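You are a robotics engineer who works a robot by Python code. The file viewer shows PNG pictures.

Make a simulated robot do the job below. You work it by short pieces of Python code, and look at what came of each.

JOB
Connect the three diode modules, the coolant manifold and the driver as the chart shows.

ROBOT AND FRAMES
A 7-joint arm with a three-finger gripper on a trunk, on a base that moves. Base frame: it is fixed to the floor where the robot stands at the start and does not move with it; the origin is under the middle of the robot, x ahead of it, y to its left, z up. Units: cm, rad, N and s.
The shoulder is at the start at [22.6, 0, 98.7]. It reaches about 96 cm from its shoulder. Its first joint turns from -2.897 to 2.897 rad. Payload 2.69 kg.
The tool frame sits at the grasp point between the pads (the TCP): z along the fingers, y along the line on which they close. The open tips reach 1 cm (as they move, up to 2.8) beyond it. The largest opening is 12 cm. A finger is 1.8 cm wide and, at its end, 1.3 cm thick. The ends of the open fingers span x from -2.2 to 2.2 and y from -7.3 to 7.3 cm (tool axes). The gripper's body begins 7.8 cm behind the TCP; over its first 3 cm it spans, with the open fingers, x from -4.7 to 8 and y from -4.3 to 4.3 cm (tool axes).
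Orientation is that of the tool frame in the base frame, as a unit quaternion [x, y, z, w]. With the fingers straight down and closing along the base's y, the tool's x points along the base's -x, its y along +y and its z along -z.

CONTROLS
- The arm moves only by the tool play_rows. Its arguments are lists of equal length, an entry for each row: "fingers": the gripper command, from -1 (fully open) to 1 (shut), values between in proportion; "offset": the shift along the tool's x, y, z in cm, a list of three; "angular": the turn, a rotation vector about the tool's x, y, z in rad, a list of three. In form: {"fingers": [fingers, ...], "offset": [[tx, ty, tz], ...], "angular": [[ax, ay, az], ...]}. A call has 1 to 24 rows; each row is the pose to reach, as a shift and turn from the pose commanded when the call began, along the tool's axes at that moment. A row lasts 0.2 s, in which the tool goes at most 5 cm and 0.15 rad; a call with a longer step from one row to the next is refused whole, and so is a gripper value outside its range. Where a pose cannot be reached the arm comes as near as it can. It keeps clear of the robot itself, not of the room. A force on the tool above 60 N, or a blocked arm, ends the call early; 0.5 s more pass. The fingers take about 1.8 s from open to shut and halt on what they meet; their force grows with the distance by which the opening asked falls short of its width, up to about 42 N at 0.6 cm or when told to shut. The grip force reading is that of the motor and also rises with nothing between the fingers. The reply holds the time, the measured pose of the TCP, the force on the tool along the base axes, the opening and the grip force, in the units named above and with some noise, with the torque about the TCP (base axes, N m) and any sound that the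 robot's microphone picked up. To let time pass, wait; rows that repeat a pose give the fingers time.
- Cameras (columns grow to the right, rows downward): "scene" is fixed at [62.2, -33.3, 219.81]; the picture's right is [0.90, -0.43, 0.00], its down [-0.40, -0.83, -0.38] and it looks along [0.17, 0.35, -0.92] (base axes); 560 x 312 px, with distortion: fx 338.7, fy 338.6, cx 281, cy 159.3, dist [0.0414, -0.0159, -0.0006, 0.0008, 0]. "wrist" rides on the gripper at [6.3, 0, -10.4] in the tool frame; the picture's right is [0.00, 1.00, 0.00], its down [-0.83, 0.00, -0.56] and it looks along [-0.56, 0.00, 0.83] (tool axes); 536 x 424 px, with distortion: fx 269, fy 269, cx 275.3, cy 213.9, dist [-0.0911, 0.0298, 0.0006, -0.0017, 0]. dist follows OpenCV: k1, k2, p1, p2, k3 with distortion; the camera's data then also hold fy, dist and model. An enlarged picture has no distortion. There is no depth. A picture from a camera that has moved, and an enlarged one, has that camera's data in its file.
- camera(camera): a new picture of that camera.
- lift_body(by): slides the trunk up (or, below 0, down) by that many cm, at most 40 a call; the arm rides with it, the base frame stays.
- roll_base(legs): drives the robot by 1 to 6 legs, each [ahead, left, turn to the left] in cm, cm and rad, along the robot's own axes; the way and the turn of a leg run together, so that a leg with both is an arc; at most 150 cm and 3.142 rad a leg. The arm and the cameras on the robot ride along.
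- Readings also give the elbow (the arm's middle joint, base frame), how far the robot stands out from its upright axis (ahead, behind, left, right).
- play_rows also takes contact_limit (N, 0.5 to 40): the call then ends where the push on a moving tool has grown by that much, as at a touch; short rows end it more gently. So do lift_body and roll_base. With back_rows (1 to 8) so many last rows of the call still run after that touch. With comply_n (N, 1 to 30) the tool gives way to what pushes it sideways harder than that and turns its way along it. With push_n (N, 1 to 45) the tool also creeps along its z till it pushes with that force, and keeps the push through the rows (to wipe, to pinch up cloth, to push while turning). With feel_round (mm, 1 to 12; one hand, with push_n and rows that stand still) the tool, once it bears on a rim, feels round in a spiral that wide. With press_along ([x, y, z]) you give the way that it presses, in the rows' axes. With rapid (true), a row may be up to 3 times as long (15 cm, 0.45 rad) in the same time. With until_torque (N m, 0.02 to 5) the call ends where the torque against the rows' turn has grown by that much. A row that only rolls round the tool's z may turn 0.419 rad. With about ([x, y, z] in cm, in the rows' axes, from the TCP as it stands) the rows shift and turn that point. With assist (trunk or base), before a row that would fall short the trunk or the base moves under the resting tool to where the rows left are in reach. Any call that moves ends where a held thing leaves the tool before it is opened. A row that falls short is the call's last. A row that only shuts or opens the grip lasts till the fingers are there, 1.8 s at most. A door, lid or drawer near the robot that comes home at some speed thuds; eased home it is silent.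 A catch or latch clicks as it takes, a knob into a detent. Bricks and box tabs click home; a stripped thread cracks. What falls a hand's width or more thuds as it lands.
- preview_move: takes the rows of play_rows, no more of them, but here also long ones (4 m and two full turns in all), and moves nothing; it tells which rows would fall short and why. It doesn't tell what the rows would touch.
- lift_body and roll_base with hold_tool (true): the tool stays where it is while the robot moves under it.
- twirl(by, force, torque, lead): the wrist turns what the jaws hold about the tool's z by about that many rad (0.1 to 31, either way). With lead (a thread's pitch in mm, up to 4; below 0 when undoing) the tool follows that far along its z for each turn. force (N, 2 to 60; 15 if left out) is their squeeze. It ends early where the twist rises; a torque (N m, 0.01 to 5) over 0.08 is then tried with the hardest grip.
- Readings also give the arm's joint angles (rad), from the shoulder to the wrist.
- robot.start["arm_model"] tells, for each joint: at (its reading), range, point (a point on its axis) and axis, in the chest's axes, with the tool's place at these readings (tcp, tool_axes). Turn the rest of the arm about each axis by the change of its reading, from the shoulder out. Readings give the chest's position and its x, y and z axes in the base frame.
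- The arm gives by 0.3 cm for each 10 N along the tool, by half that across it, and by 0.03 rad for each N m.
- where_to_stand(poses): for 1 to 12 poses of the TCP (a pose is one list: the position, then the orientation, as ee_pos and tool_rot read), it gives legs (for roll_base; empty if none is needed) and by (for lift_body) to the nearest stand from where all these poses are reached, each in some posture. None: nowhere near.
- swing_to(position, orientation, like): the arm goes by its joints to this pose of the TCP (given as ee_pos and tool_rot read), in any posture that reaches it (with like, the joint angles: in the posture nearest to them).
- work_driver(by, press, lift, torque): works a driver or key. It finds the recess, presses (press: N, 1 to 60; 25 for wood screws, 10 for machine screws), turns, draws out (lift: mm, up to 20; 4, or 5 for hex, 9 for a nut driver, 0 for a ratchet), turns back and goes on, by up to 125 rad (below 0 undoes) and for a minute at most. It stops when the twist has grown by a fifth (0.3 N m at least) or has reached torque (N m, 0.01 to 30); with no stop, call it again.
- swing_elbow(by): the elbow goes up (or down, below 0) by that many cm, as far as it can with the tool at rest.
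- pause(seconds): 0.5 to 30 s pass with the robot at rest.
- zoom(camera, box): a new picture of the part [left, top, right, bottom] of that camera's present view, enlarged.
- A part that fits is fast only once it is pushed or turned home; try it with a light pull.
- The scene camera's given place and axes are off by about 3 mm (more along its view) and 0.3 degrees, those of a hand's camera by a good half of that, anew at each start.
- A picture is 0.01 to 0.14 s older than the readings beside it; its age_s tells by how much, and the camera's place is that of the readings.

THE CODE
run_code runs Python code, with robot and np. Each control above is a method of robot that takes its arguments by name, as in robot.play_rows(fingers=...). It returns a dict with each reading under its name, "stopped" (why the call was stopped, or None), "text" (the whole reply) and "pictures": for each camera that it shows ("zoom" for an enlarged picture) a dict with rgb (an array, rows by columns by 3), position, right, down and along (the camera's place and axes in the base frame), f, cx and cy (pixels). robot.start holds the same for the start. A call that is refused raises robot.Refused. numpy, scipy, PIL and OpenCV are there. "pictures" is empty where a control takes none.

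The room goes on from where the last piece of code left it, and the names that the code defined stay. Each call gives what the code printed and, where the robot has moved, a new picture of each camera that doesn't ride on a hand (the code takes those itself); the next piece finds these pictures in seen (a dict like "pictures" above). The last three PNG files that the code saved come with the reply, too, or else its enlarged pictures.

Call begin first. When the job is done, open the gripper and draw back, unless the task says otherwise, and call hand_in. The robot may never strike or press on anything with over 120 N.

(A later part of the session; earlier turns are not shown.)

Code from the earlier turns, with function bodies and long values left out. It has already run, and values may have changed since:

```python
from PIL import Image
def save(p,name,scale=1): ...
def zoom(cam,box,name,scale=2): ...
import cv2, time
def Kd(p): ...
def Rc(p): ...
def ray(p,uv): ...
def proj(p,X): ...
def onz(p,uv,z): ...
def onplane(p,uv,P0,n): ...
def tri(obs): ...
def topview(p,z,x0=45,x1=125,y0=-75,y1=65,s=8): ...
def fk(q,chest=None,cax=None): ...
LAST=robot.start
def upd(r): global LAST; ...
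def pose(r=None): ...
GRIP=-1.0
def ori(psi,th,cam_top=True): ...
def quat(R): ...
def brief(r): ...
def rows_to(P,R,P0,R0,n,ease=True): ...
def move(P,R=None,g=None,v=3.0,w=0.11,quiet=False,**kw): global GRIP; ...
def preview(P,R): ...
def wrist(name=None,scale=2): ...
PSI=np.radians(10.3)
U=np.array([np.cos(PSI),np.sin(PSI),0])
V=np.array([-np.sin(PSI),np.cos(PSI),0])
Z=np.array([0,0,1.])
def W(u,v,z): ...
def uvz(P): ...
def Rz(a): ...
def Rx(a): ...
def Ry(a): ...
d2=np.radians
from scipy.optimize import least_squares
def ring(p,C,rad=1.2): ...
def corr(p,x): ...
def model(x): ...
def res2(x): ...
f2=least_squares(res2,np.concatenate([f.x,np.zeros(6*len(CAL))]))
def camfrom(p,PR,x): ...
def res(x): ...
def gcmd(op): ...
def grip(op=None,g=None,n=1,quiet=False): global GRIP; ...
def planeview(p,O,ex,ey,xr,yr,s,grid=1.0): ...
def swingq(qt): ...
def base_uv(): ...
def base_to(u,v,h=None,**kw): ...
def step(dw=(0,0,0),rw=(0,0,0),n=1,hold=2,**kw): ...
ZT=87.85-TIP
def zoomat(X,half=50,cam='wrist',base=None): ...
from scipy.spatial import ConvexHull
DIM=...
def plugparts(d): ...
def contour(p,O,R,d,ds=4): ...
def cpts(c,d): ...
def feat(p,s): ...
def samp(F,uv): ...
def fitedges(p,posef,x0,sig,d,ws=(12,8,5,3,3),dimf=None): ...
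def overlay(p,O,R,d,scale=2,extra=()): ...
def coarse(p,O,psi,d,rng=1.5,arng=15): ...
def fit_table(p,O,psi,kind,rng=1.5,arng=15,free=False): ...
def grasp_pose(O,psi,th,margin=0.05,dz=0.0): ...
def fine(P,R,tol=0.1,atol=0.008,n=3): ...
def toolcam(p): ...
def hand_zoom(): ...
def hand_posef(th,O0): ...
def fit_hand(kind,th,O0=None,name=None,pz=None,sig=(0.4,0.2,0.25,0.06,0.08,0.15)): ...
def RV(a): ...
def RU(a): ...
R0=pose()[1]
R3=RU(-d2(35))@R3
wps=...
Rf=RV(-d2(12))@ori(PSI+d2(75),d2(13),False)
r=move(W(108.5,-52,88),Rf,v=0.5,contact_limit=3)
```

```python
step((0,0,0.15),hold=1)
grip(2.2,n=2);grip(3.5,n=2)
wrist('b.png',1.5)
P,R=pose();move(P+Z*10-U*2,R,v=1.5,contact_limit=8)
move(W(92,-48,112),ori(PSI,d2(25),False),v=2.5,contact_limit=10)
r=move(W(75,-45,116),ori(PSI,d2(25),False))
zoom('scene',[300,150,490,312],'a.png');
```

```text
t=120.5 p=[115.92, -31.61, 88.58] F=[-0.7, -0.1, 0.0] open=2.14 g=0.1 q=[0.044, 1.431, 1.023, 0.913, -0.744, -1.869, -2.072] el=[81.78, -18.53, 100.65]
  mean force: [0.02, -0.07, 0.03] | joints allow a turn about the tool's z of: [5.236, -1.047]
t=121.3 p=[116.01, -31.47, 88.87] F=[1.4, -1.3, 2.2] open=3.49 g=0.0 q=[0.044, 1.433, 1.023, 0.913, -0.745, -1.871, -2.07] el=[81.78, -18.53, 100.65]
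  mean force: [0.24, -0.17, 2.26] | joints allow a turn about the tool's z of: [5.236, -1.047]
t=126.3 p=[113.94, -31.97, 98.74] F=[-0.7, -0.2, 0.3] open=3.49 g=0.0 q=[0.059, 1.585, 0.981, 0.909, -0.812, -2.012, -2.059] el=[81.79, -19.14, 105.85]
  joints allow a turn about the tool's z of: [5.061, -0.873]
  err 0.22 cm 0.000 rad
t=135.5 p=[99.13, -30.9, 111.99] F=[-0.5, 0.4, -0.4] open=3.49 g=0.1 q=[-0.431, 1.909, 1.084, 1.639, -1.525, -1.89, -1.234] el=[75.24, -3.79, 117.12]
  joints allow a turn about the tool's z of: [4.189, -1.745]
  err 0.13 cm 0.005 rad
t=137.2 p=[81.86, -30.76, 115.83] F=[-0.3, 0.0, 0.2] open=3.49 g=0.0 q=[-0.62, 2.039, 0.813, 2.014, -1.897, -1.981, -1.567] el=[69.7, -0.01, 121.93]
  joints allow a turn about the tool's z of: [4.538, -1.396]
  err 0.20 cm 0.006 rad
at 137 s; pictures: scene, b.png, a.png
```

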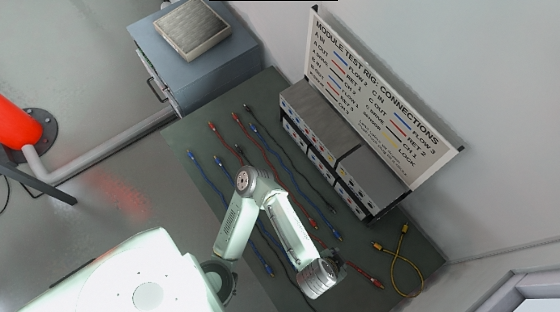

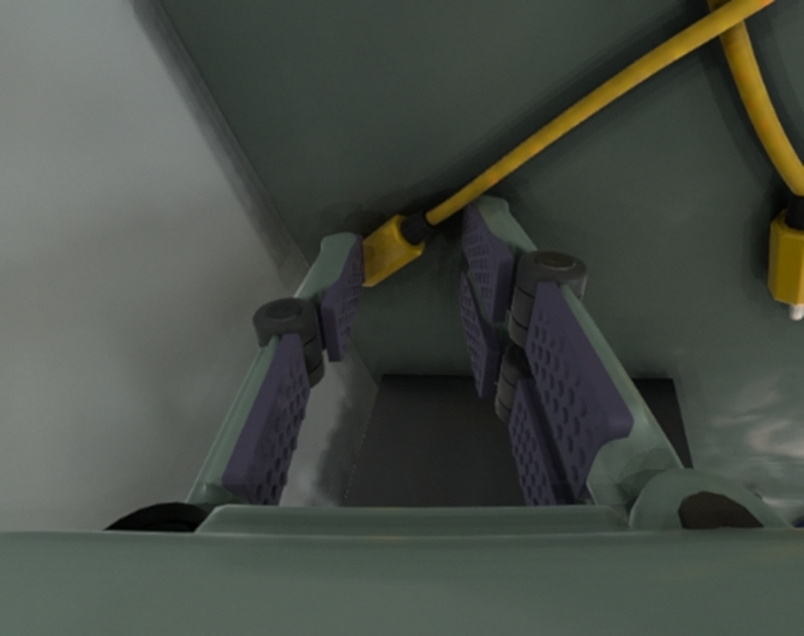

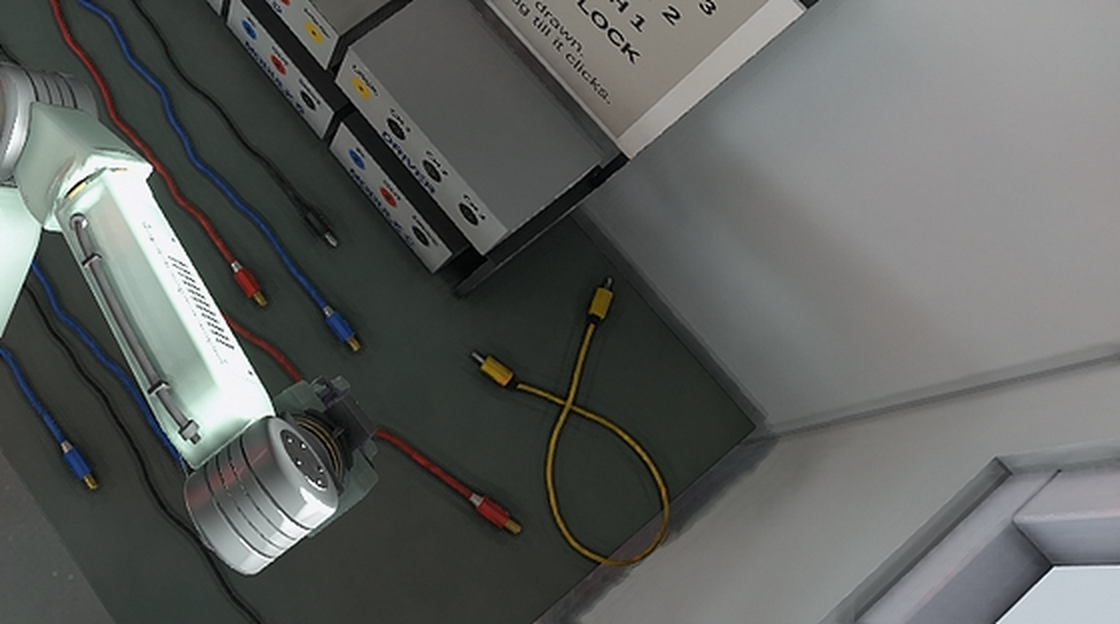

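```python
SOCK=model(f2.x)
def hover(O,psi,kind,th=d2(13),op=3.0,h=4.5,rng=1.5,arng=15,name='a.png',free=False,cl=10):
    Pg,Rg=grasp_pose(O,psi,th)
    r=move(Pg+Z*h,Rg,g=gcmd(op),v=1.5,contact_limit=cl,quiet=True)
    if r['stopped']: raise RuntimeError('stopped on hover')
    upd(robot.pause(seconds=0.5))
    p=wrist();O=np.array([O[0],O[1],ZT+0.73]);hd=np.array([np.cos(psi),np.sin(psi),0])
    pz=zoomat(O-hd*1.0,75,base=p)
    pz=camfrom(pz,pose(),np.zeros(6))
    O1,R1,d=fit_table(pz,O,psi,kind,rng,arng,free)
    im=overlay(pz,O1,R1,d,1.5);b=cv2.resize(p['rgb'],(int(536*im.shape[0]/424),im.shape[0]),interpolation=cv2.INTER_CUBIC)
    Image.fromarray(np.hstack([(255*(b/255.)**0.8).astype(np.uint8),im])).save(name)
    return O1,np.arctan2(R1[1,0],R1[0,0]),R1
def face(u,v): return W(u,v,ZT+0.73)
O=face(91.6,-28.8);psi=PSI-d2(90)
Pg,Rg=grasp_pose(O,psi,d2(13))
print(preview(Pg+Z*12-U*6,Rg))
move(Pg+Z*12-U*6,Rg)
O,psi,Rp=hover(O,psi,'black',free=True)
brief(LAST)
zoom('scene',[280,140,400,240],'b.png');
```

```text
every row is in reach
t=140.9 p=[88.78, -10.46, 100.52] F=[-0.2, -0.1, 1.0] open=3.49 g=0.0 q=[-1.105, 1.719, 1.162, 1.859, -1.997, -1.74, 0.688] el=[59.72, 12.92, 110.41]
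  joints allow a turn about the tool's z of: [2.269, -2.269]
  err 0.28 cm 0.001 rad
{'a': np.float64(0.5561989758773247), 'rp': np.float64(0.2920548309397438), 'L': np.float64(1.3908749944971806), 'B': np.float64(2.9669211290714137)}
black face [ 92.28  -28.545  86.175] yaw(rel) -89.6 pitch/roll [-0.001 -0.345] q 0.83
t=145.7 p=[94.91, -9.11, 92.54] F=[-0.7, -0.8, -0.2] open=2.95 g=0.1 q=[-1.011, 1.632, 1.318, 1.726, -1.84, -1.655, 0.796] el=[62.69, 11.76, 106.72]
  mean force: [0.08, 0.08, 0.0]
at 146 s; pictures: scene, a.png, b.png
```

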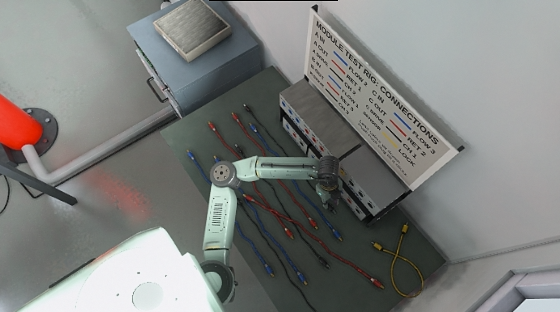

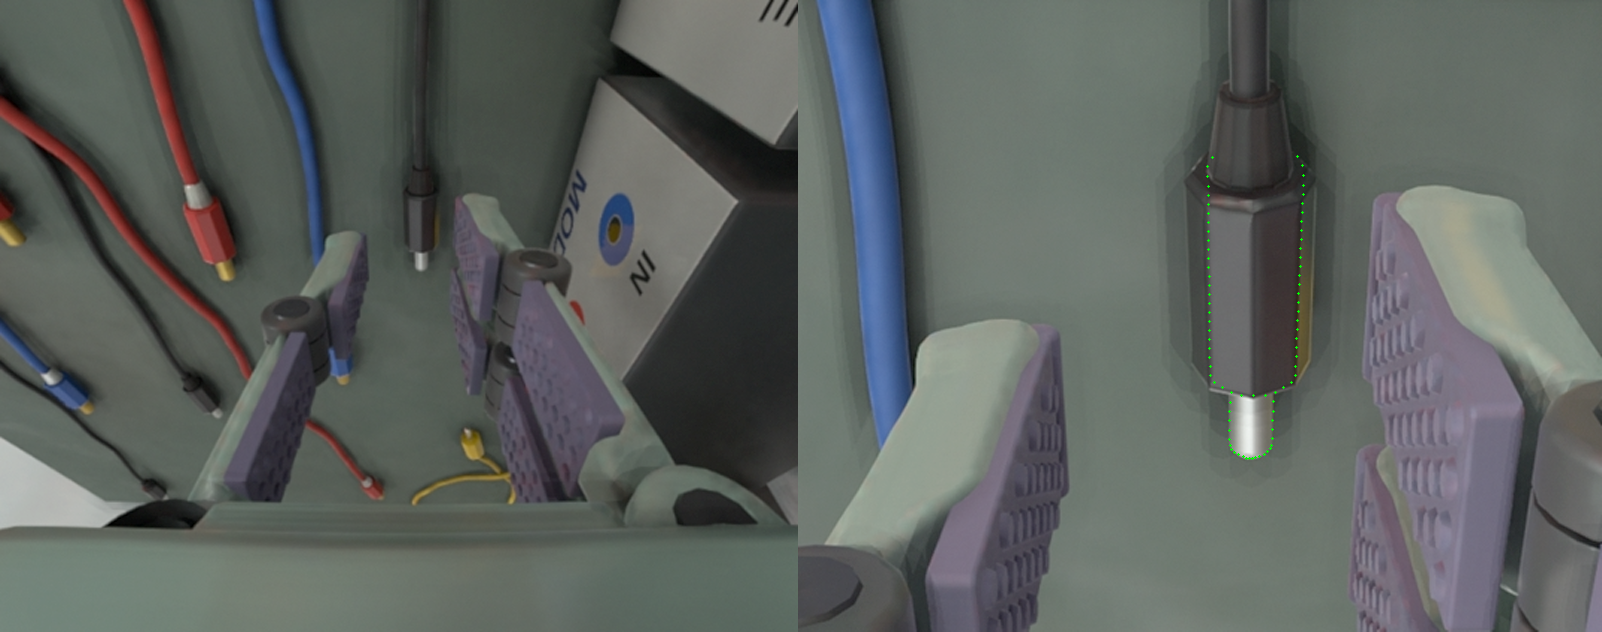

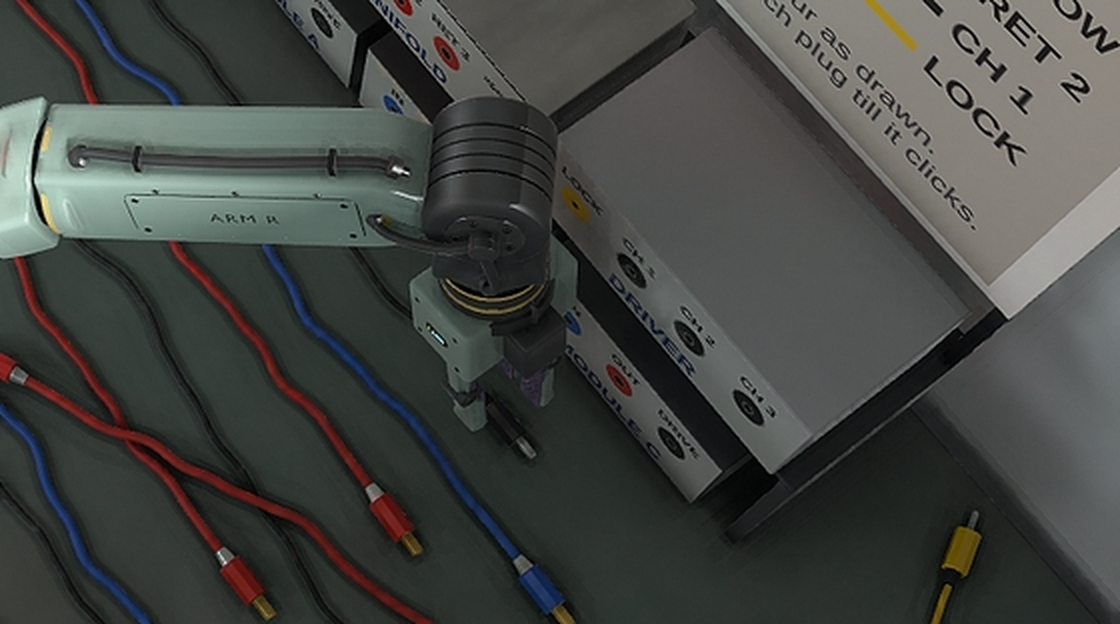

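```python
for k in DIM: DIM[k]['a']=0.73
DIM['black']['rp']=0.295
_contour0=contour
def contour(p,O,R,d,ds=4):
    out=list(_contour0(p,O,R,d,ds))
    parts=plugparts(d);B=parts[0];uv=proj(p,O+B@R.T);cam=R.T@(p['position']-O)
    fa=np.pi/4+np.arange(8)*np.pi/4
    vis=(np.cos(fa)*cam[1]+np.sin(fa)*cam[2]-d['a'])>0.12*np.hypot(cam[1],cam[2])
    for i in range(8):
        if vis[i] and vis[i-1]:
            j=i+8;e=uv[j]-uv[i];l=np.linalg.norm(e);n=np.array([e[1],-e[0]])/l;m=max(1,int(l/ds/2))
            for t in (np.arange(m)+0.5)/m:
                u=uv[i]+t*e;out.append((0,i,j,t,u[0],u[1],n[0],n[1],l/m/ds*0.4))
    return np.array(out)
def escore(p,O,R,d):
    F=feat(p,1.0);c=contour(p,O,R,d);u=c[:,4:6];n=c[:,6:8]
    g=np.linalg.norm(samp(F,(u+n)[None])-samp(F,(u-n)[None]),axis=2)[0]
    w=c[:,8]*np.where(c[:,0]==1,2,1)
    return float((np.sqrt(g)*w).sum()/w.sum())
def fit_table(p,O,psi,kind,rng=1.5,arng=15,free=False):
    d=DIM[kind];O=np.array(O,float);O[2]=ZT+0.75
    O,psi=coarse(p,O,psi,d,rng,arng);best=None
    for r0 in (0,11,22,-11):
        pf=lambda x:(O+x[:3],Rz(psi+x[3])@Ry(x[4])@Rx(x[5]+d2(r0)))
        x,q=fitedges(p,pf,np.zeros(6),[0.5,0.5,0.02,0.1,0.01,0.1],d,ws=(10,6,4,3))
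        s=escore(p,*pf(x),d)
        if best is None or s>best[0]: best=(s,q,x,pf(x),r0)
    s,q,x,(O,R),r0=best
    print(kind,'face',uvz(O),'yaw(rel)',round(np.degrees(psi+x[3]-PSI),1),'pitch',round(np.degrees(x[4]),1),'roll',round(np.degrees(x[5])+r0,1),'q',round(q,2),'s',round(s,3))
    return O,R,d
O,psi,Rp=hover(O,psi,'black')
```

```text
black face [ 92.228 -28.534  86.2  ] yaw(rel) -84.7 pitch -0.1 roll 4.2 q 0.38 s 0.189
at 147 s; pictures: scene, a.png
```

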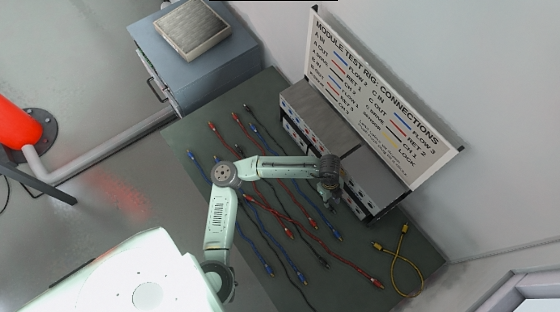

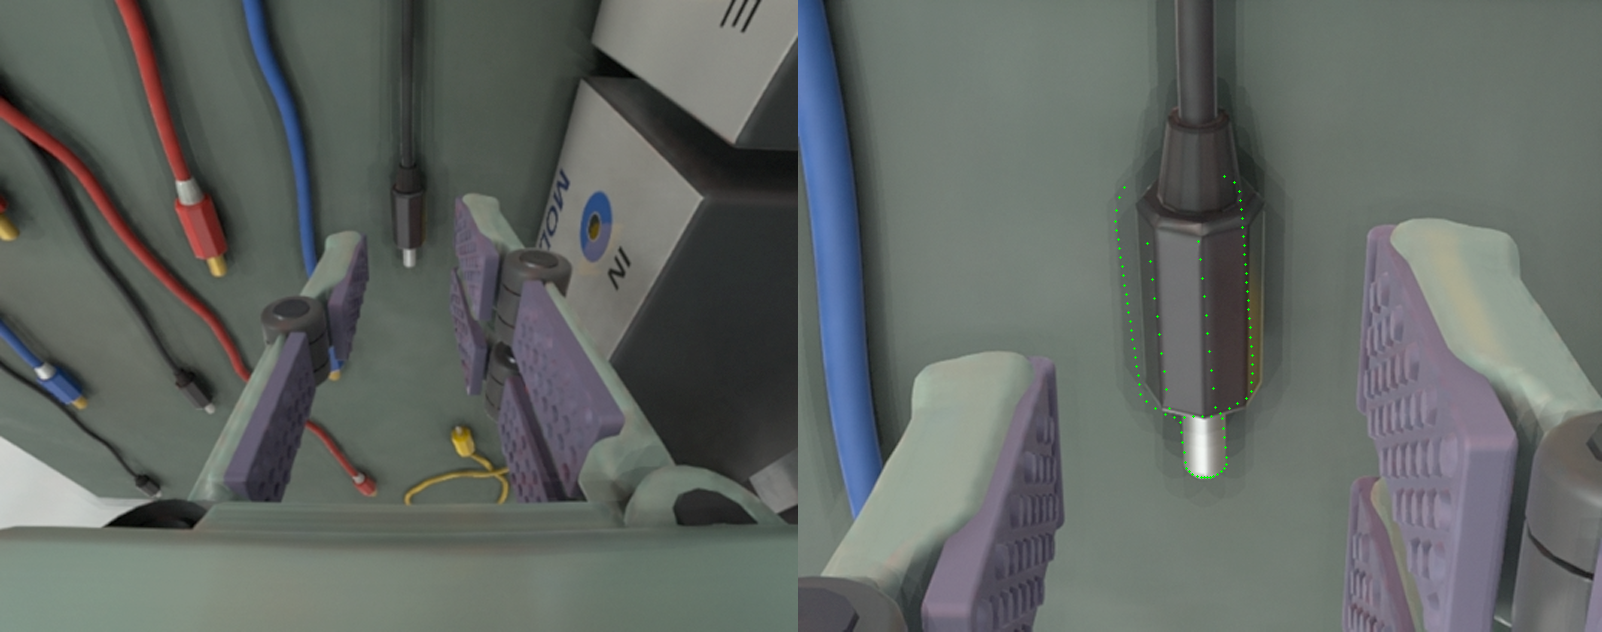

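```python
CW=[1.0]
def feat(p,s):
    key=('_f',s,CW[0])
    if key in p: return p[key]
    im=np.log(p['rgb'].astype(np.float32)+12);L=im.mean(2)
    F=np.stack([0.25*L,np.tanh((im[...,0]-im[...,1])*3*CW[0])*0.45,np.tanh((im[...,2]-im[...,1])*3*CW[0])*0.3],2).astype(np.float32)
    p[key]=cv2.GaussianBlur(F,(0,0),s);return p[key]
def plugparts(d):
    an=np.pi/8+np.arange(8)*np.pi/4;rc=d['a']/np.cos(np.pi/8);a2=np.arange(24)*np.pi/12
    rg=lambda s,r,a:np.stack([np.full(len(a),s),r*np.cos(a),r*np.sin(a)],1)
    body=np.vstack([rg(0,rc,an),rg(-d['B']+0.13,rc,an),rg(-d['B'],rc-0.12,an)])
    ch=d.get('ch',0.13)
    pin=np.vstack([rg(0,d['rp'],a2),rg(d['L']-ch,d['rp'],a2),rg(d['L'],d['rp']-ch,a2)])
    fer=np.vstack([rg(-d['B'],d.get('f0',0.5),a2),rg(-d['B']-1.1,d.get('f1',0.37),a2)])
    return [body,pin,fer]
_contour1=contour
def contour(p,O,R,d,ds=4):
    out=list(_contour1(p,O,R,d,ds));X=plugparts(d)[2];uv=proj(p,O+X@R.T);vs=ConvexHull(uv).vertices
    for i,j in zip(vs,np.roll(vs,-1)):
        if (i<24)!=(j<24):
            e=uv[j]-uv[i];l=np.linalg.norm(e);n=np.array([e[1],-e[0]])/l;m=max(1,int(l/ds))
            for t in (np.arange(m)+0.5)/m:
                u=uv[i]+t*e;out.append((2,i,j,t,u[0],u[1],n[0],n[1],l/m/ds*0.7))
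    return np.array(out)
def fit_table(p,O,psi,kind,rng=1.5,arng=15,free=False):
    CW[0]=2.0 if kind=='black' else 1.0
    d=DIM[kind];O=np.array(O,float);O[2]=ZT+0.75
    O,psi=coarse(p,O,psi,d,rng,arng);best=None
    for r0 in (0,11,22,-11):
        pf=lambda x:(O+x[:3],Rz(psi+x[3])@Ry(x[4])@Rx(x[5]+d2(r0)))
        x,q=fitedges(p,pf,np.zeros(6),[0.5,0.5,0.02,0.1,0.01,0.1],d,ws=(10,6,4,3))
        s=escore(p,*pf(x),d)
        if best is None or s>best[0]: best=(s,q,x,pf(x),r0)
    s,q,x,(O,R),r0=best
    print(kind,'face',uvz(O),'yaw(rel)',round(np.degrees(psi+x[3]-PSI),1),'pitch',round(np.degrees(x[4]),1),'roll',round(np.degrees(x[5])+r0,1),'q',round(q,2),'s',round(s,3))
    return O,R,d
p=wrist();pz=camfrom(zoomat(O+V,75,base=p),pose(),np.zeros(6))
O,Rp,d=fit_table(pz,O,PSI-d2(90),'black');psi=np.arctan2(Rp[1,0],Rp[0,0])
F=feat(pz,1.0);Fi=cv2.resize(np.clip((F-F.mean((0,1)))*300+128,0,255).astype(np.uint8),None,fx=1.5,fy=1.5)
Image.fromarray(np.hstack([overlay(pz,O,Rp,d,1.5),Fi])).save('a.png')
```

```text
black face [ 92.308 -28.549  86.195] yaw(rel) -88.9 pitch -0.0 roll 22.4 q 0.75 s 0.322
at 147 s; pictures: a.png
```

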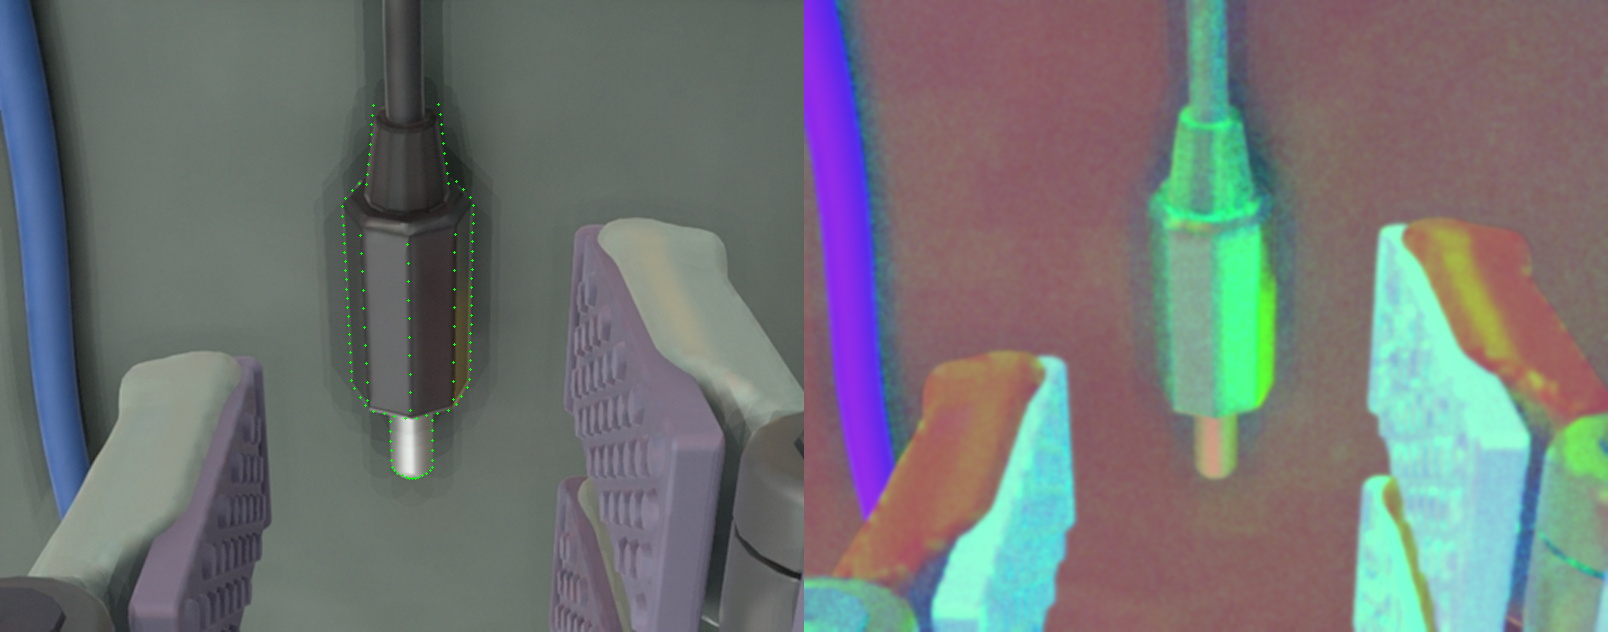

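```python
UPOFF=-0.22
def hup(th): return np.array([-np.cos(th),0,np.sin(th)]),np.array([-np.sin(th),0,-np.cos(th)])
def fit_hand(kind,O0,R0,pz=None,sig=(0.3,0.2,0.03,0.05,0.03,0.15),rolls=(0,),ws=(12,8,5,3),tag=''):
    CW[0]=2.0 if kind=='black' else 1.0
    d=DIM[kind];pz=pz or hand_zoom();c=toolcam(pz);best=None
    for r0 in rolls:
        pf=lambda x:(O0+R0@x[:3],R0@Rz(x[3])@Ry(x[4])@Rx(x[5]+d2(r0)))
        Ra=R0
        x,q=fitedges(c,pf,np.zeros(6),sig,d,ws=ws);s=escore(c,*pf(x),d)
        if best is None or s>best[0]: best=(s,q,pf(x))
    s,q,(O,R)=best;tip=O+R[:,0]*d['L'];lean=np.arctan2(R[2,0],-R[0,0])
    print(f'hand {tag}: face',O,'tip',tip,'lean',round(np.degrees(lean),1),'yaw',round(np.degrees(np.arcsin(R[1,0])),1),'ahead',round(O@hup(lean)[0],2),'up',round(O@hup(lean)[1],2),'q',round(q,2),'s',round(s,3))
    return O,R,overlay(c,O,R,d,1.5)
def unroll(R):
    x=R[:,0];y=np.array([0,-1.,0]);y-=x*(x@y);y/=np.linalg.norm(y);z=np.cross(x,y)
    if z[2]>0: y,z=-y,-z
    R0=np.array([x,y,z]).T;return R0,np.degrees(np.arctan2(R[:,1]@z,R[:,1]@y))
H={}
def descend(O,psi,Rp,kind,th=d2(13),margin=0.05):
    Pg,Rg=grasp_pose(O,psi,th,margin)
    r=move(Pg+Z*0.6,Rg,v=0.7,quiet=True,contact_limit=4)
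    if r['stopped']: raise RuntimeError('stopped on descent')
    e=fine(Pg+Z*0.6,Rg)
    r=step((0,0,-1.1),n=8,hold=0,contact_limit=2.2);P,R=pose();print('touch',bool(r['stopped']),uvz(P-Pg))
    R0,roll=unroll(R.T@Rp);O0=R.T@(O-P)
    O1,R1,im=fit_hand(kind,O0,R0,sig=(0.3,0.2,0.15,0.04,0.005,0.1),rolls=(roll,),tag='open')
    H.update(kind=kind,O=O1,R=R1,im0=im,th=th);return im
def close(lift=4):
    r=grip(g=1.0,n=2,quiet=True);print('opening',r['opening'],r['gripper_force'])
    r=step((0,0,lift),n=max(2,int(lift)),hold=2);print('opening',r['opening'],r.get('mean force'),r['stopped'])
    R0,roll=unroll(H['R'])
    O1,R1,im=fit_hand(H['kind'],H['O']*[1,0,1],R0,rolls=(roll,roll+11,roll-11,roll+22),tag='shut')
    H.update(O=O1,R=R1)
    Image.fromarray(np.hstack([H['im0'],im])).save('a.png')
im=descend(O,psi,Rp,'black');Image.fromarray(im).save('a.png')
```

```text
touch True [-0.017  0.048 -0.053]
hand open: face [-2.32  -0.021  2.874] tip [-3.773 -0.015  3.207] lean 12.9 yaw 0.2 ahead 2.9 up -2.28 q 0.83 s 0.316
at 153 s; pictures: scene, a.png
```

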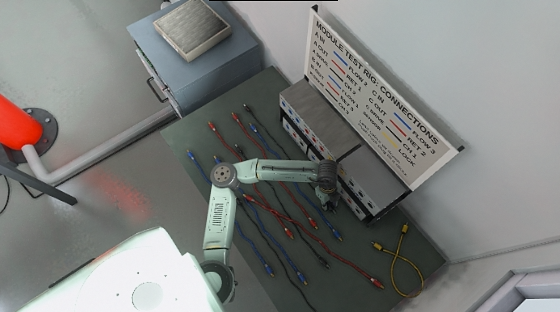

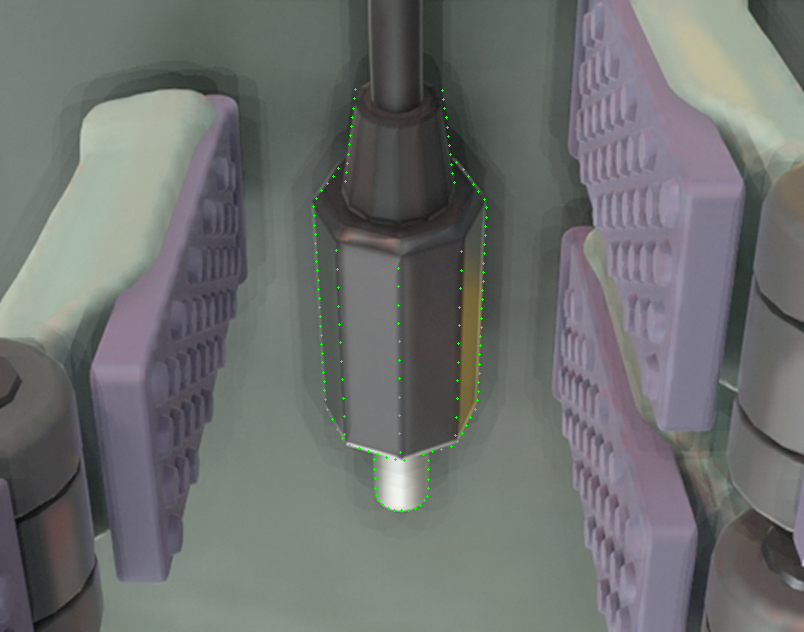

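```python
close(5)
```

```text
opening 1.59 41.8
opening 1.59 [0.24, -0.11, 0.24] None
hand shut: face [-2.323  0.021  2.888] tip [-3.777  0.01   3.209] lean 12.5 yaw -0.4 ahead 2.89 up -2.32 q 0.61 s 0.313
at 155 s; pictures: scene, a.png
```

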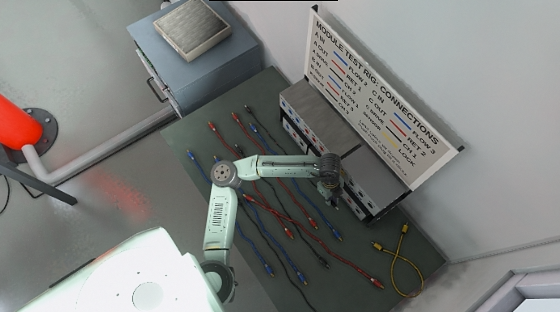

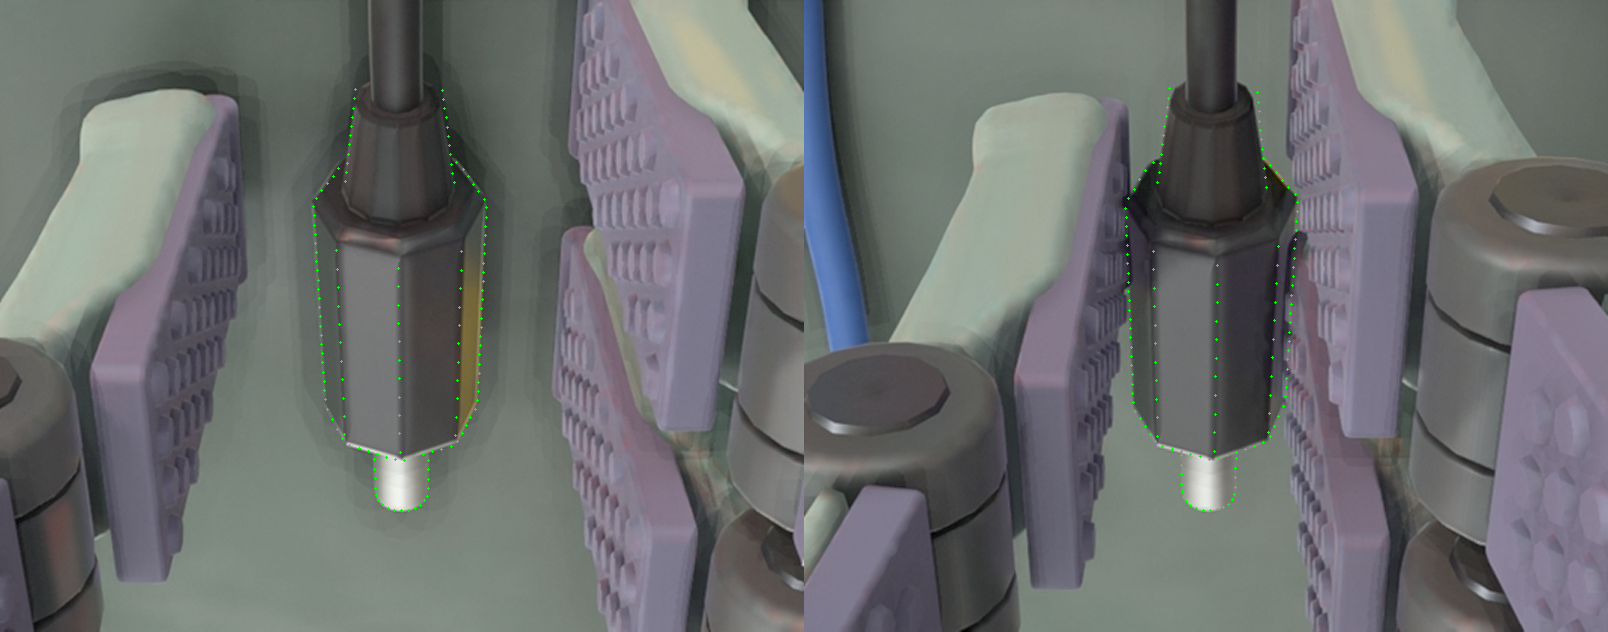

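```python
U=np.array([np.cos(d2(10.35)),np.sin(d2(10.35)),0]);V=np.array([-U[1],U[0],0]);PSI=d2(10.35)
def tipT(): return H['O']+H['R'][:,0]*DIM[H['kind']]['L']
def ins_R():
    R0,_=unroll(H['R']);return np.array([U,V,Z]).T@R0.T
def pre_pose(name,gap,dz=0):
    R=ins_R();return SOCK[name]-U*gap+Z*dz-R@tipT(),R
def sock_zoom(): return robot.zoom(camera='wrist',box=[210,165,340,275])['pictures']['zoom']
def fit_ring(pz,name,C0=None,rad=1.2):
    c=toolcam(pz);P,R=pose();C=R.T@(SOCK[name]-P) if C0 is None else C0;e1=R.T@V;e2=R.T@Z;nn=R.T@U
    img=np.sqrt(pz['rgb'].astype(np.float32)/255);L=img.mean(2,keepdims=True);F=cv2.GaussianBlur(np.concatenate([L,(img-L)*1.5],2),(0,0),1.0)
    a=np.linspace(0,2*np.pi,120,endpoint=False);D=np.cos(a)[:,None]*e1+np.sin(a)[:,None]*e2
    def geo(C):
        u=proj(c,C+rad*D);t=np.roll(u,-1,0)-np.roll(u,1,0);n=np.stack([t[:,1],-t[:,0]],1);n/=np.linalg.norm(n,axis=1)[:,None]
        n*=np.sign(np.sum(n*(u-u.mean(0)),1))[:,None];return u,n
    best=(-1,);sh=np.stack(np.meshgrid(np.arange(-60,61,2),np.arange(-60,61,2)),-1).reshape(-1,2)
    cam=c['position']
    for sc in (0.97,1,1.03):
        Cs=cam+(C-cam)*sc;u,n=geo(Cs);uu=u[None]+sh[:,None]
        g=np.sqrt(np.linalg.norm(samp(F,uu+3*n)-samp(F,uu-3*n),axis=2)).sum(1);i=g.argmax()
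        if g[i]>best[0]:
            o,v=ray(c,proj(c,Cs)[0]+sh[i]);best=(g[i],o+v*np.linalg.norm(Cs-cam))
    C=best[1];Cp=C.copy()
    for w in (6,4,3):
        u,n=geo(C);ts=np.arange(-w-1,w+1.01,0.25);pr=samp(F,u[:,None]+n[:,None]*ts[None,:,None])
        g=np.linalg.norm(pr[:,4:]-pr[:,:-4],axis=2);tt=ts[2:-2];j=g.argmax(1);b=g.max(1)
        wg=np.clip(g-0.5*b[:,None],0,None);e=u+n*((wg*tt).sum(1)/(wg.sum(1)+1e-9))[:,None]
        ok=b>0.45*np.percentile(b,70)
        f=least_squares(lambda x:np.concatenate([np.sum((proj(c,x+rad*D)-e)*n,1)[ok],(x-Cp)/2]),C,loss='cauchy',f_scale=0.4);C=f.x
    r=f.fun[:-3];q=np.sum(np.abs(r)<0.8)/120
    return C,q,C+rad*D[::2]
def look(name,refit=True,png='a.png'):
    pz=sock_zoom();C,q,pts=fit_ring(pz,name);P,R=pose()
    if refit:
        R0,roll=unroll(H['R']);O1,R1,_=fit_hand(H['kind'],H['O'],R0,pz=pz,sig=(0.1,0.1,0.015,0.02,0.01,0.1),rolls=(roll,),ws=(6,4,3),tag='now');H.update(O=O1,R=R1)
    off=uvz(R@(C-tipT()));Cw=P+R@C
    print(name,'hole-tip (u,v,z)',off,'ring q',round(q,2),'ring-map',uvz(Cw-SOCK[name]),'axis',uvz(R@H['R'][:,0]))
    im=overlay(toolcam(pz),H['O'],H['R'],DIM[H['kind']],1.5,extra=[pts]);H['im']=im
    if png: Image.fromarray(im).save(png)
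    H['C']=Cw
    return off
name='B_DRIVE'
P,R=pose();move(P+Z*3-U*4,R,quiet=True)
P,R=pre_pose(name,7,3);move(P,R,v=2,w=0.09,contact_limit=6)
P,R=pre_pose(name,2.5);move(P,R,v=1,contact_limit=4);fine(P,R,tol=0.2)
off=look(name);wrist('b.png',1.5);
```

```text
t=160.4 p=[88.75, -1.47, 95.53] F=[0.9, -0.2, 0.3] open=1.59 g=42.0 q=[-1.332, 1.855, 1.342, 2.021, -1.775, -1.484, -0.761] el=[51.5, 14.35, 114.75]
  joints allow a turn about the tool's z of: [3.665, -1.745]
  err 0.06 cm 0.006 rad
t=162.9 p=[93.42, -0.77, 92.48] F=[0.6, -0.3, -0.2] open=1.59 g=41.9 q=[-1.222, 1.82, 1.44, 1.899, -1.705, -1.445, -0.721] el=[55.47, 13.69, 113.08]
  joints allow a turn about the tool's z of: [3.665, -2.269]
  err 0.28 cm 0.007 rad
hand now: face [-2.316  0.001  2.89 ] tip [-3.771 -0.019  3.212] lean 12.5 yaw -0.8 ahead 2.89 up -2.32 q 0.61 s 0.317
B_DRIVE hole-tip (u,v,z) [ 2.577 -0.151 -0.089] ring q 1.0 ring-map [ 0.037 -0.21   0.021] axis [ 1.    -0.011  0.001]
at 163 s; pictures: scene, a.png, b.png
```

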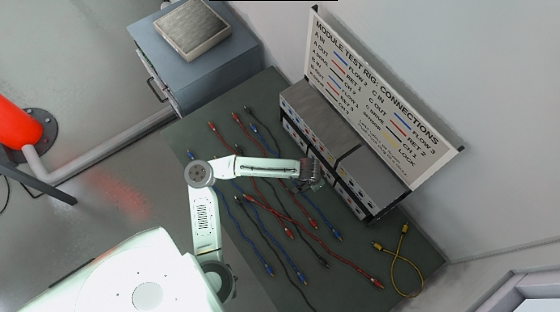

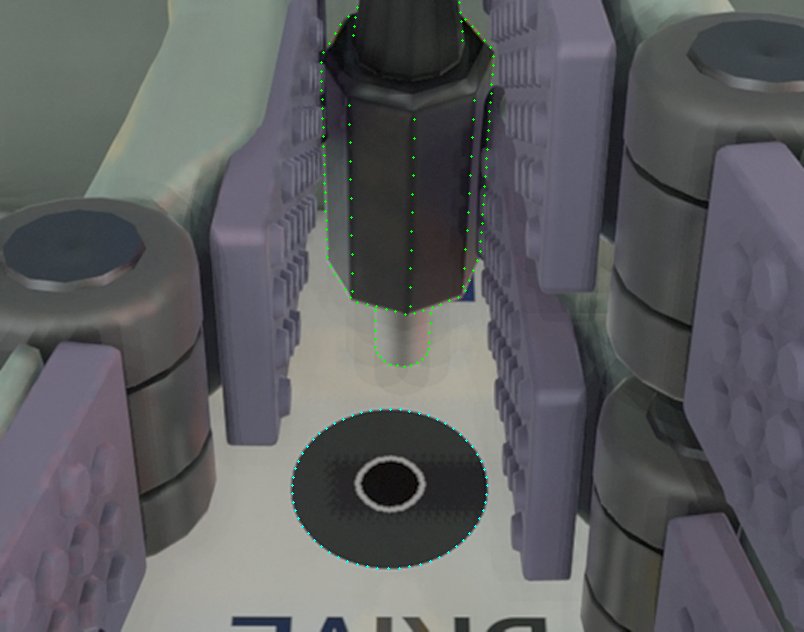

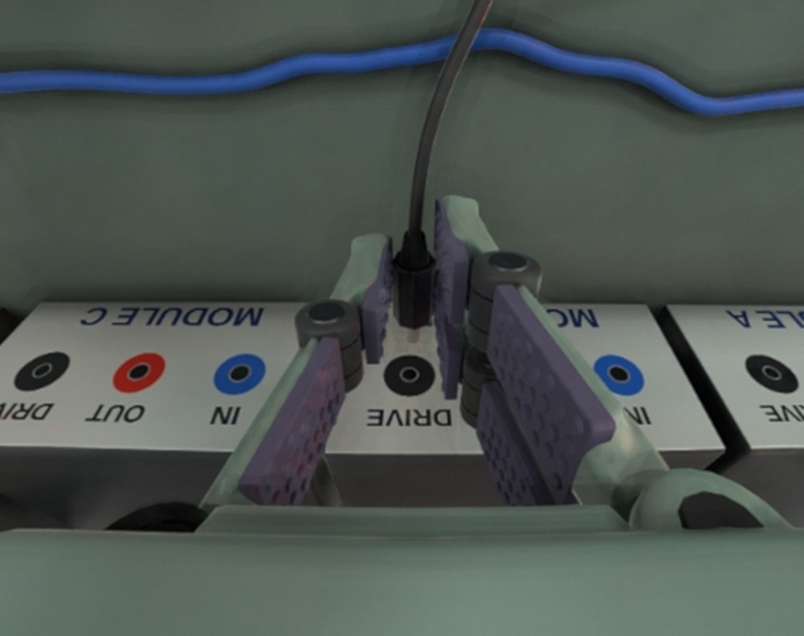

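```python
BIAS=np.zeros(3)
def offset():
    P,R=pose();return uvz(H['C']-(P+R@tipT()))+BIAS
def rot_err():
    R=pose()[1];return np.cross(R@H['R'][:,0],U)
def turn_about_tip(dw,rw):
    R=pose()[1];return np.array(dw)-np.cross(rw,R@tipT())
def approach(gap=0.45,tol=0.07,verbose=True):
    for i in range(12):
        o=offset();lat=np.hypot(o[1],o[2])
        if verbose: print('  off',o)
        if o[0]<gap+0.15 and lat<tol: break
        du=np.clip(o[0]-gap,-0.3,0.5);rw=rot_err();rw=rw*0.5 if np.linalg.norm(rw)>0.01 else rw*0
        r=step(turn_about_tip(W(du,0.65*o[1],0.65*o[2]),rw),rw,hold=1,contact_limit=4)
        if r['stopped']: print(r['stopped']);break
    return offset()
def Fu(r): return uvz(r.get('mean force',r['contact_force']))
def extra(r):
    known=('clock','ee_pos','tool_rot','contact_force','wrist_torque','opening','gripper_force','joint angles','elbow','trunk travel','robot x','stands out','chest','joints allow','mean force')
    return ' | '.join(l for l in r['text'].split('\n') if l.strip() and not l.startswith(known))
approach(gap=0.6)
look(name,refit=False)
approach(gap=0.4)
for i in range(6):
    r=step(U*0.2,hold=2);print(offset(),Fu(r),extra(r))
    if np.linalg.norm(Fu(r))>5: break
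save(sock_zoom(),'b.png',1.5)
```

```text
off [ 2.577 -0.151 -0.089]
  off [ 2.098 -0.223  0.269]
  off [ 1.715 -0.092  0.089]
  off [ 1.16   0.1   -0.211]
  off [0.752 0.005 0.049]
  off [ 0.653  0.074 -0.081]
  off [ 0.412 -0.136 -0.071]
  off [ 0.66   0.002 -0.191]
  off [ 0.607 -0.07   0.069]
  off [0.457 0.059 0.079]
  off [ 0.622 -0.042  0.159]
  off [0.65  0.055 0.039]
B_DRIVE hole-tip (u,v,z) [ 0.658  0.074 -0.291] ring q 0.67 ring-map [ 0.045 -0.191 -0.309] axis [ 1.    -0.002  0.002]
  off [ 0.658  0.074 -0.291]
  off [ 0.394  0.109 -0.23 ]
  off [ 0.393  0.072 -0.131]
  off [ 0.365 -0.025 -0.051]
[0.095 0.032 0.1  ] [-0.624 -0.354 -0.22 ] 
[0.086 0.038 0.086] [-5.28  0.7   0.02]
at 174 s; pictures: scene, a.png, b.png
```

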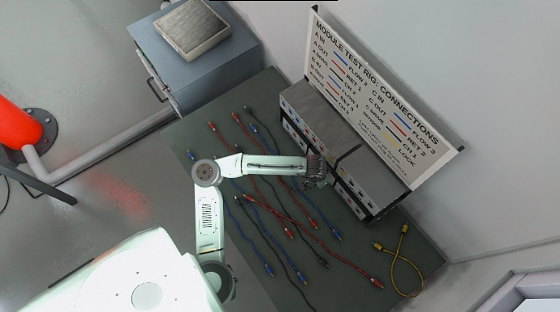

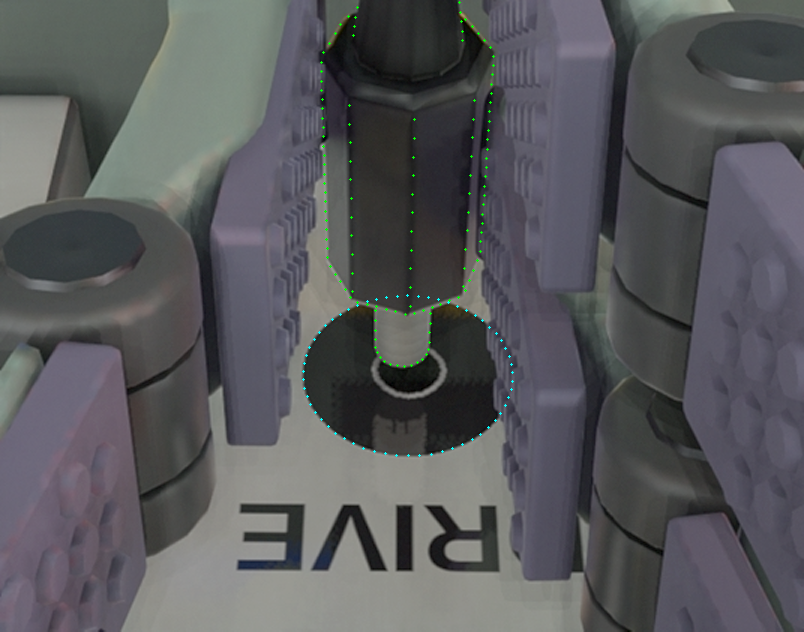

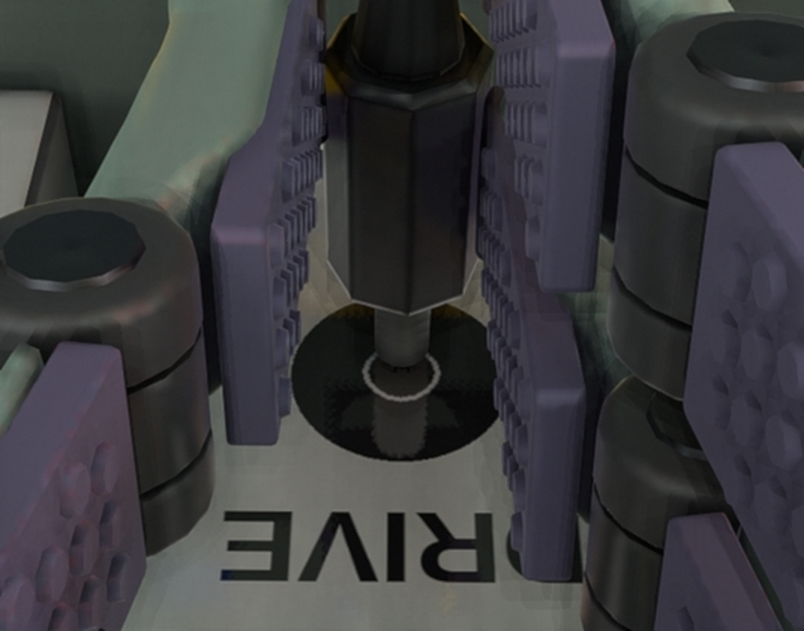

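```python
o=look(name,refit=False);i0=H['im']
r=step(-U*0.4,hold=2);print(offset(),Fu(r))
o=look(name,refit=False)
Image.fromarray(np.hstack([i0,H['im']])).save('a.png')
```

```text
B_DRIVE hole-tip (u,v,z) [ 0.168 -0.016  0.162] ring q 0.69 ring-map [ 0.127 -0.246 -0.233] axis [ 1.    -0.002 -0.004]
[ 0.388 -0.094  0.187] [0.091 0.217 0.02 ]
B_DRIVE hole-tip (u,v,z) [ 0.349 -0.062  0.134] ring q 0.75 ring-map [ 0.088 -0.214 -0.286] axis [ 1.    -0.003  0.004]
at 175 s; pictures: scene, a.png
```

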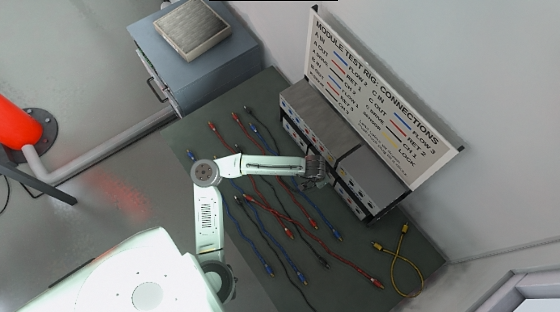

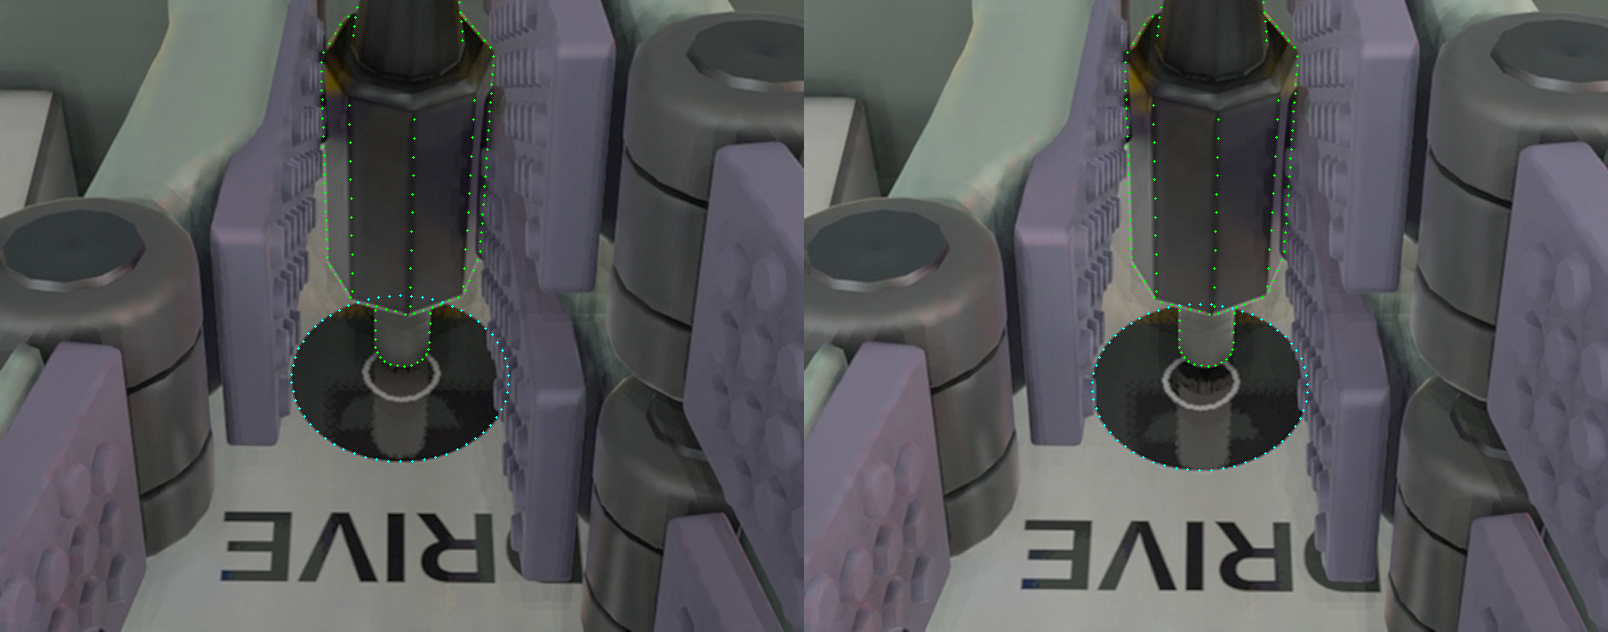

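```python
BIAS=np.array([-0.14,0,0.11])
def vis_off():
    pz=sock_zoom();P,R=pose();C,q,pts=fit_ring(pz,H['name'],C0=R.T@(H['C']-P));H['C']=P+R@C
    H['im']=overlay(toolcam(pz),H['O'],H['R'],DIM[H['kind']],1.5,extra=[pts]);H['q']=q
    return offset()
def servo(gap=0.25,tol=0.1,n=10):
    for i in range(n):
        o=vis_off();print('  vis',o,round(H['q'],2))
        if o[0]<gap+0.15 and np.hypot(o[1],o[2])<tol: break
        r=step(W(np.clip((o[0]-gap)*0.7,-0.2,0.6),0.6*o[1],0.6*o[2]),hold=1,contact_limit=4)
        if r['stopped']: print('  touched')
    return o
def push(f,feel=None,n=6):
    R=pose()[1];kw=dict(push_n=f,press_along=(R.T@U).tolist())
    if feel: kw['feel_round']=feel
    r=upd(robot.play_rows(fingers=[GRIP]*n,offset=[[0,0,0]]*n,angular=[[0,0,0]]*n,**kw))
    print('push',f,offset(),Fu(r),'open',r['opening'],r['stopped'],extra(r));return r
H['name']=name
servo();i0=H['im']
r=push(12,feel=4)
Image.fromarray(np.hstack([i0,cv2.resize(sock_zoom()['rgb'],None,fx=1.5,fy=1.5)])).save('a.png')
```

```text
vis [ 0.209 -0.063  0.244] 0.74
  vis [0.289 0.03  0.136] 0.73
  vis [0.286 0.023 0.044] 0.68
push 12 [-1.078  0.221  0.207] [-4.668 -0.012  0.33 ] open 1.59 stopped in row 6: it sank and bears again, or is held from two sides; the commanded pose is now the measured one the tool went since the first touch: [0.69, 0.09, 0.02] | stopped in row 6: it sank and bears again, or is held from two sides; the commanded pose is now the measured one
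at 180 s; pictures: scene, a.png
```

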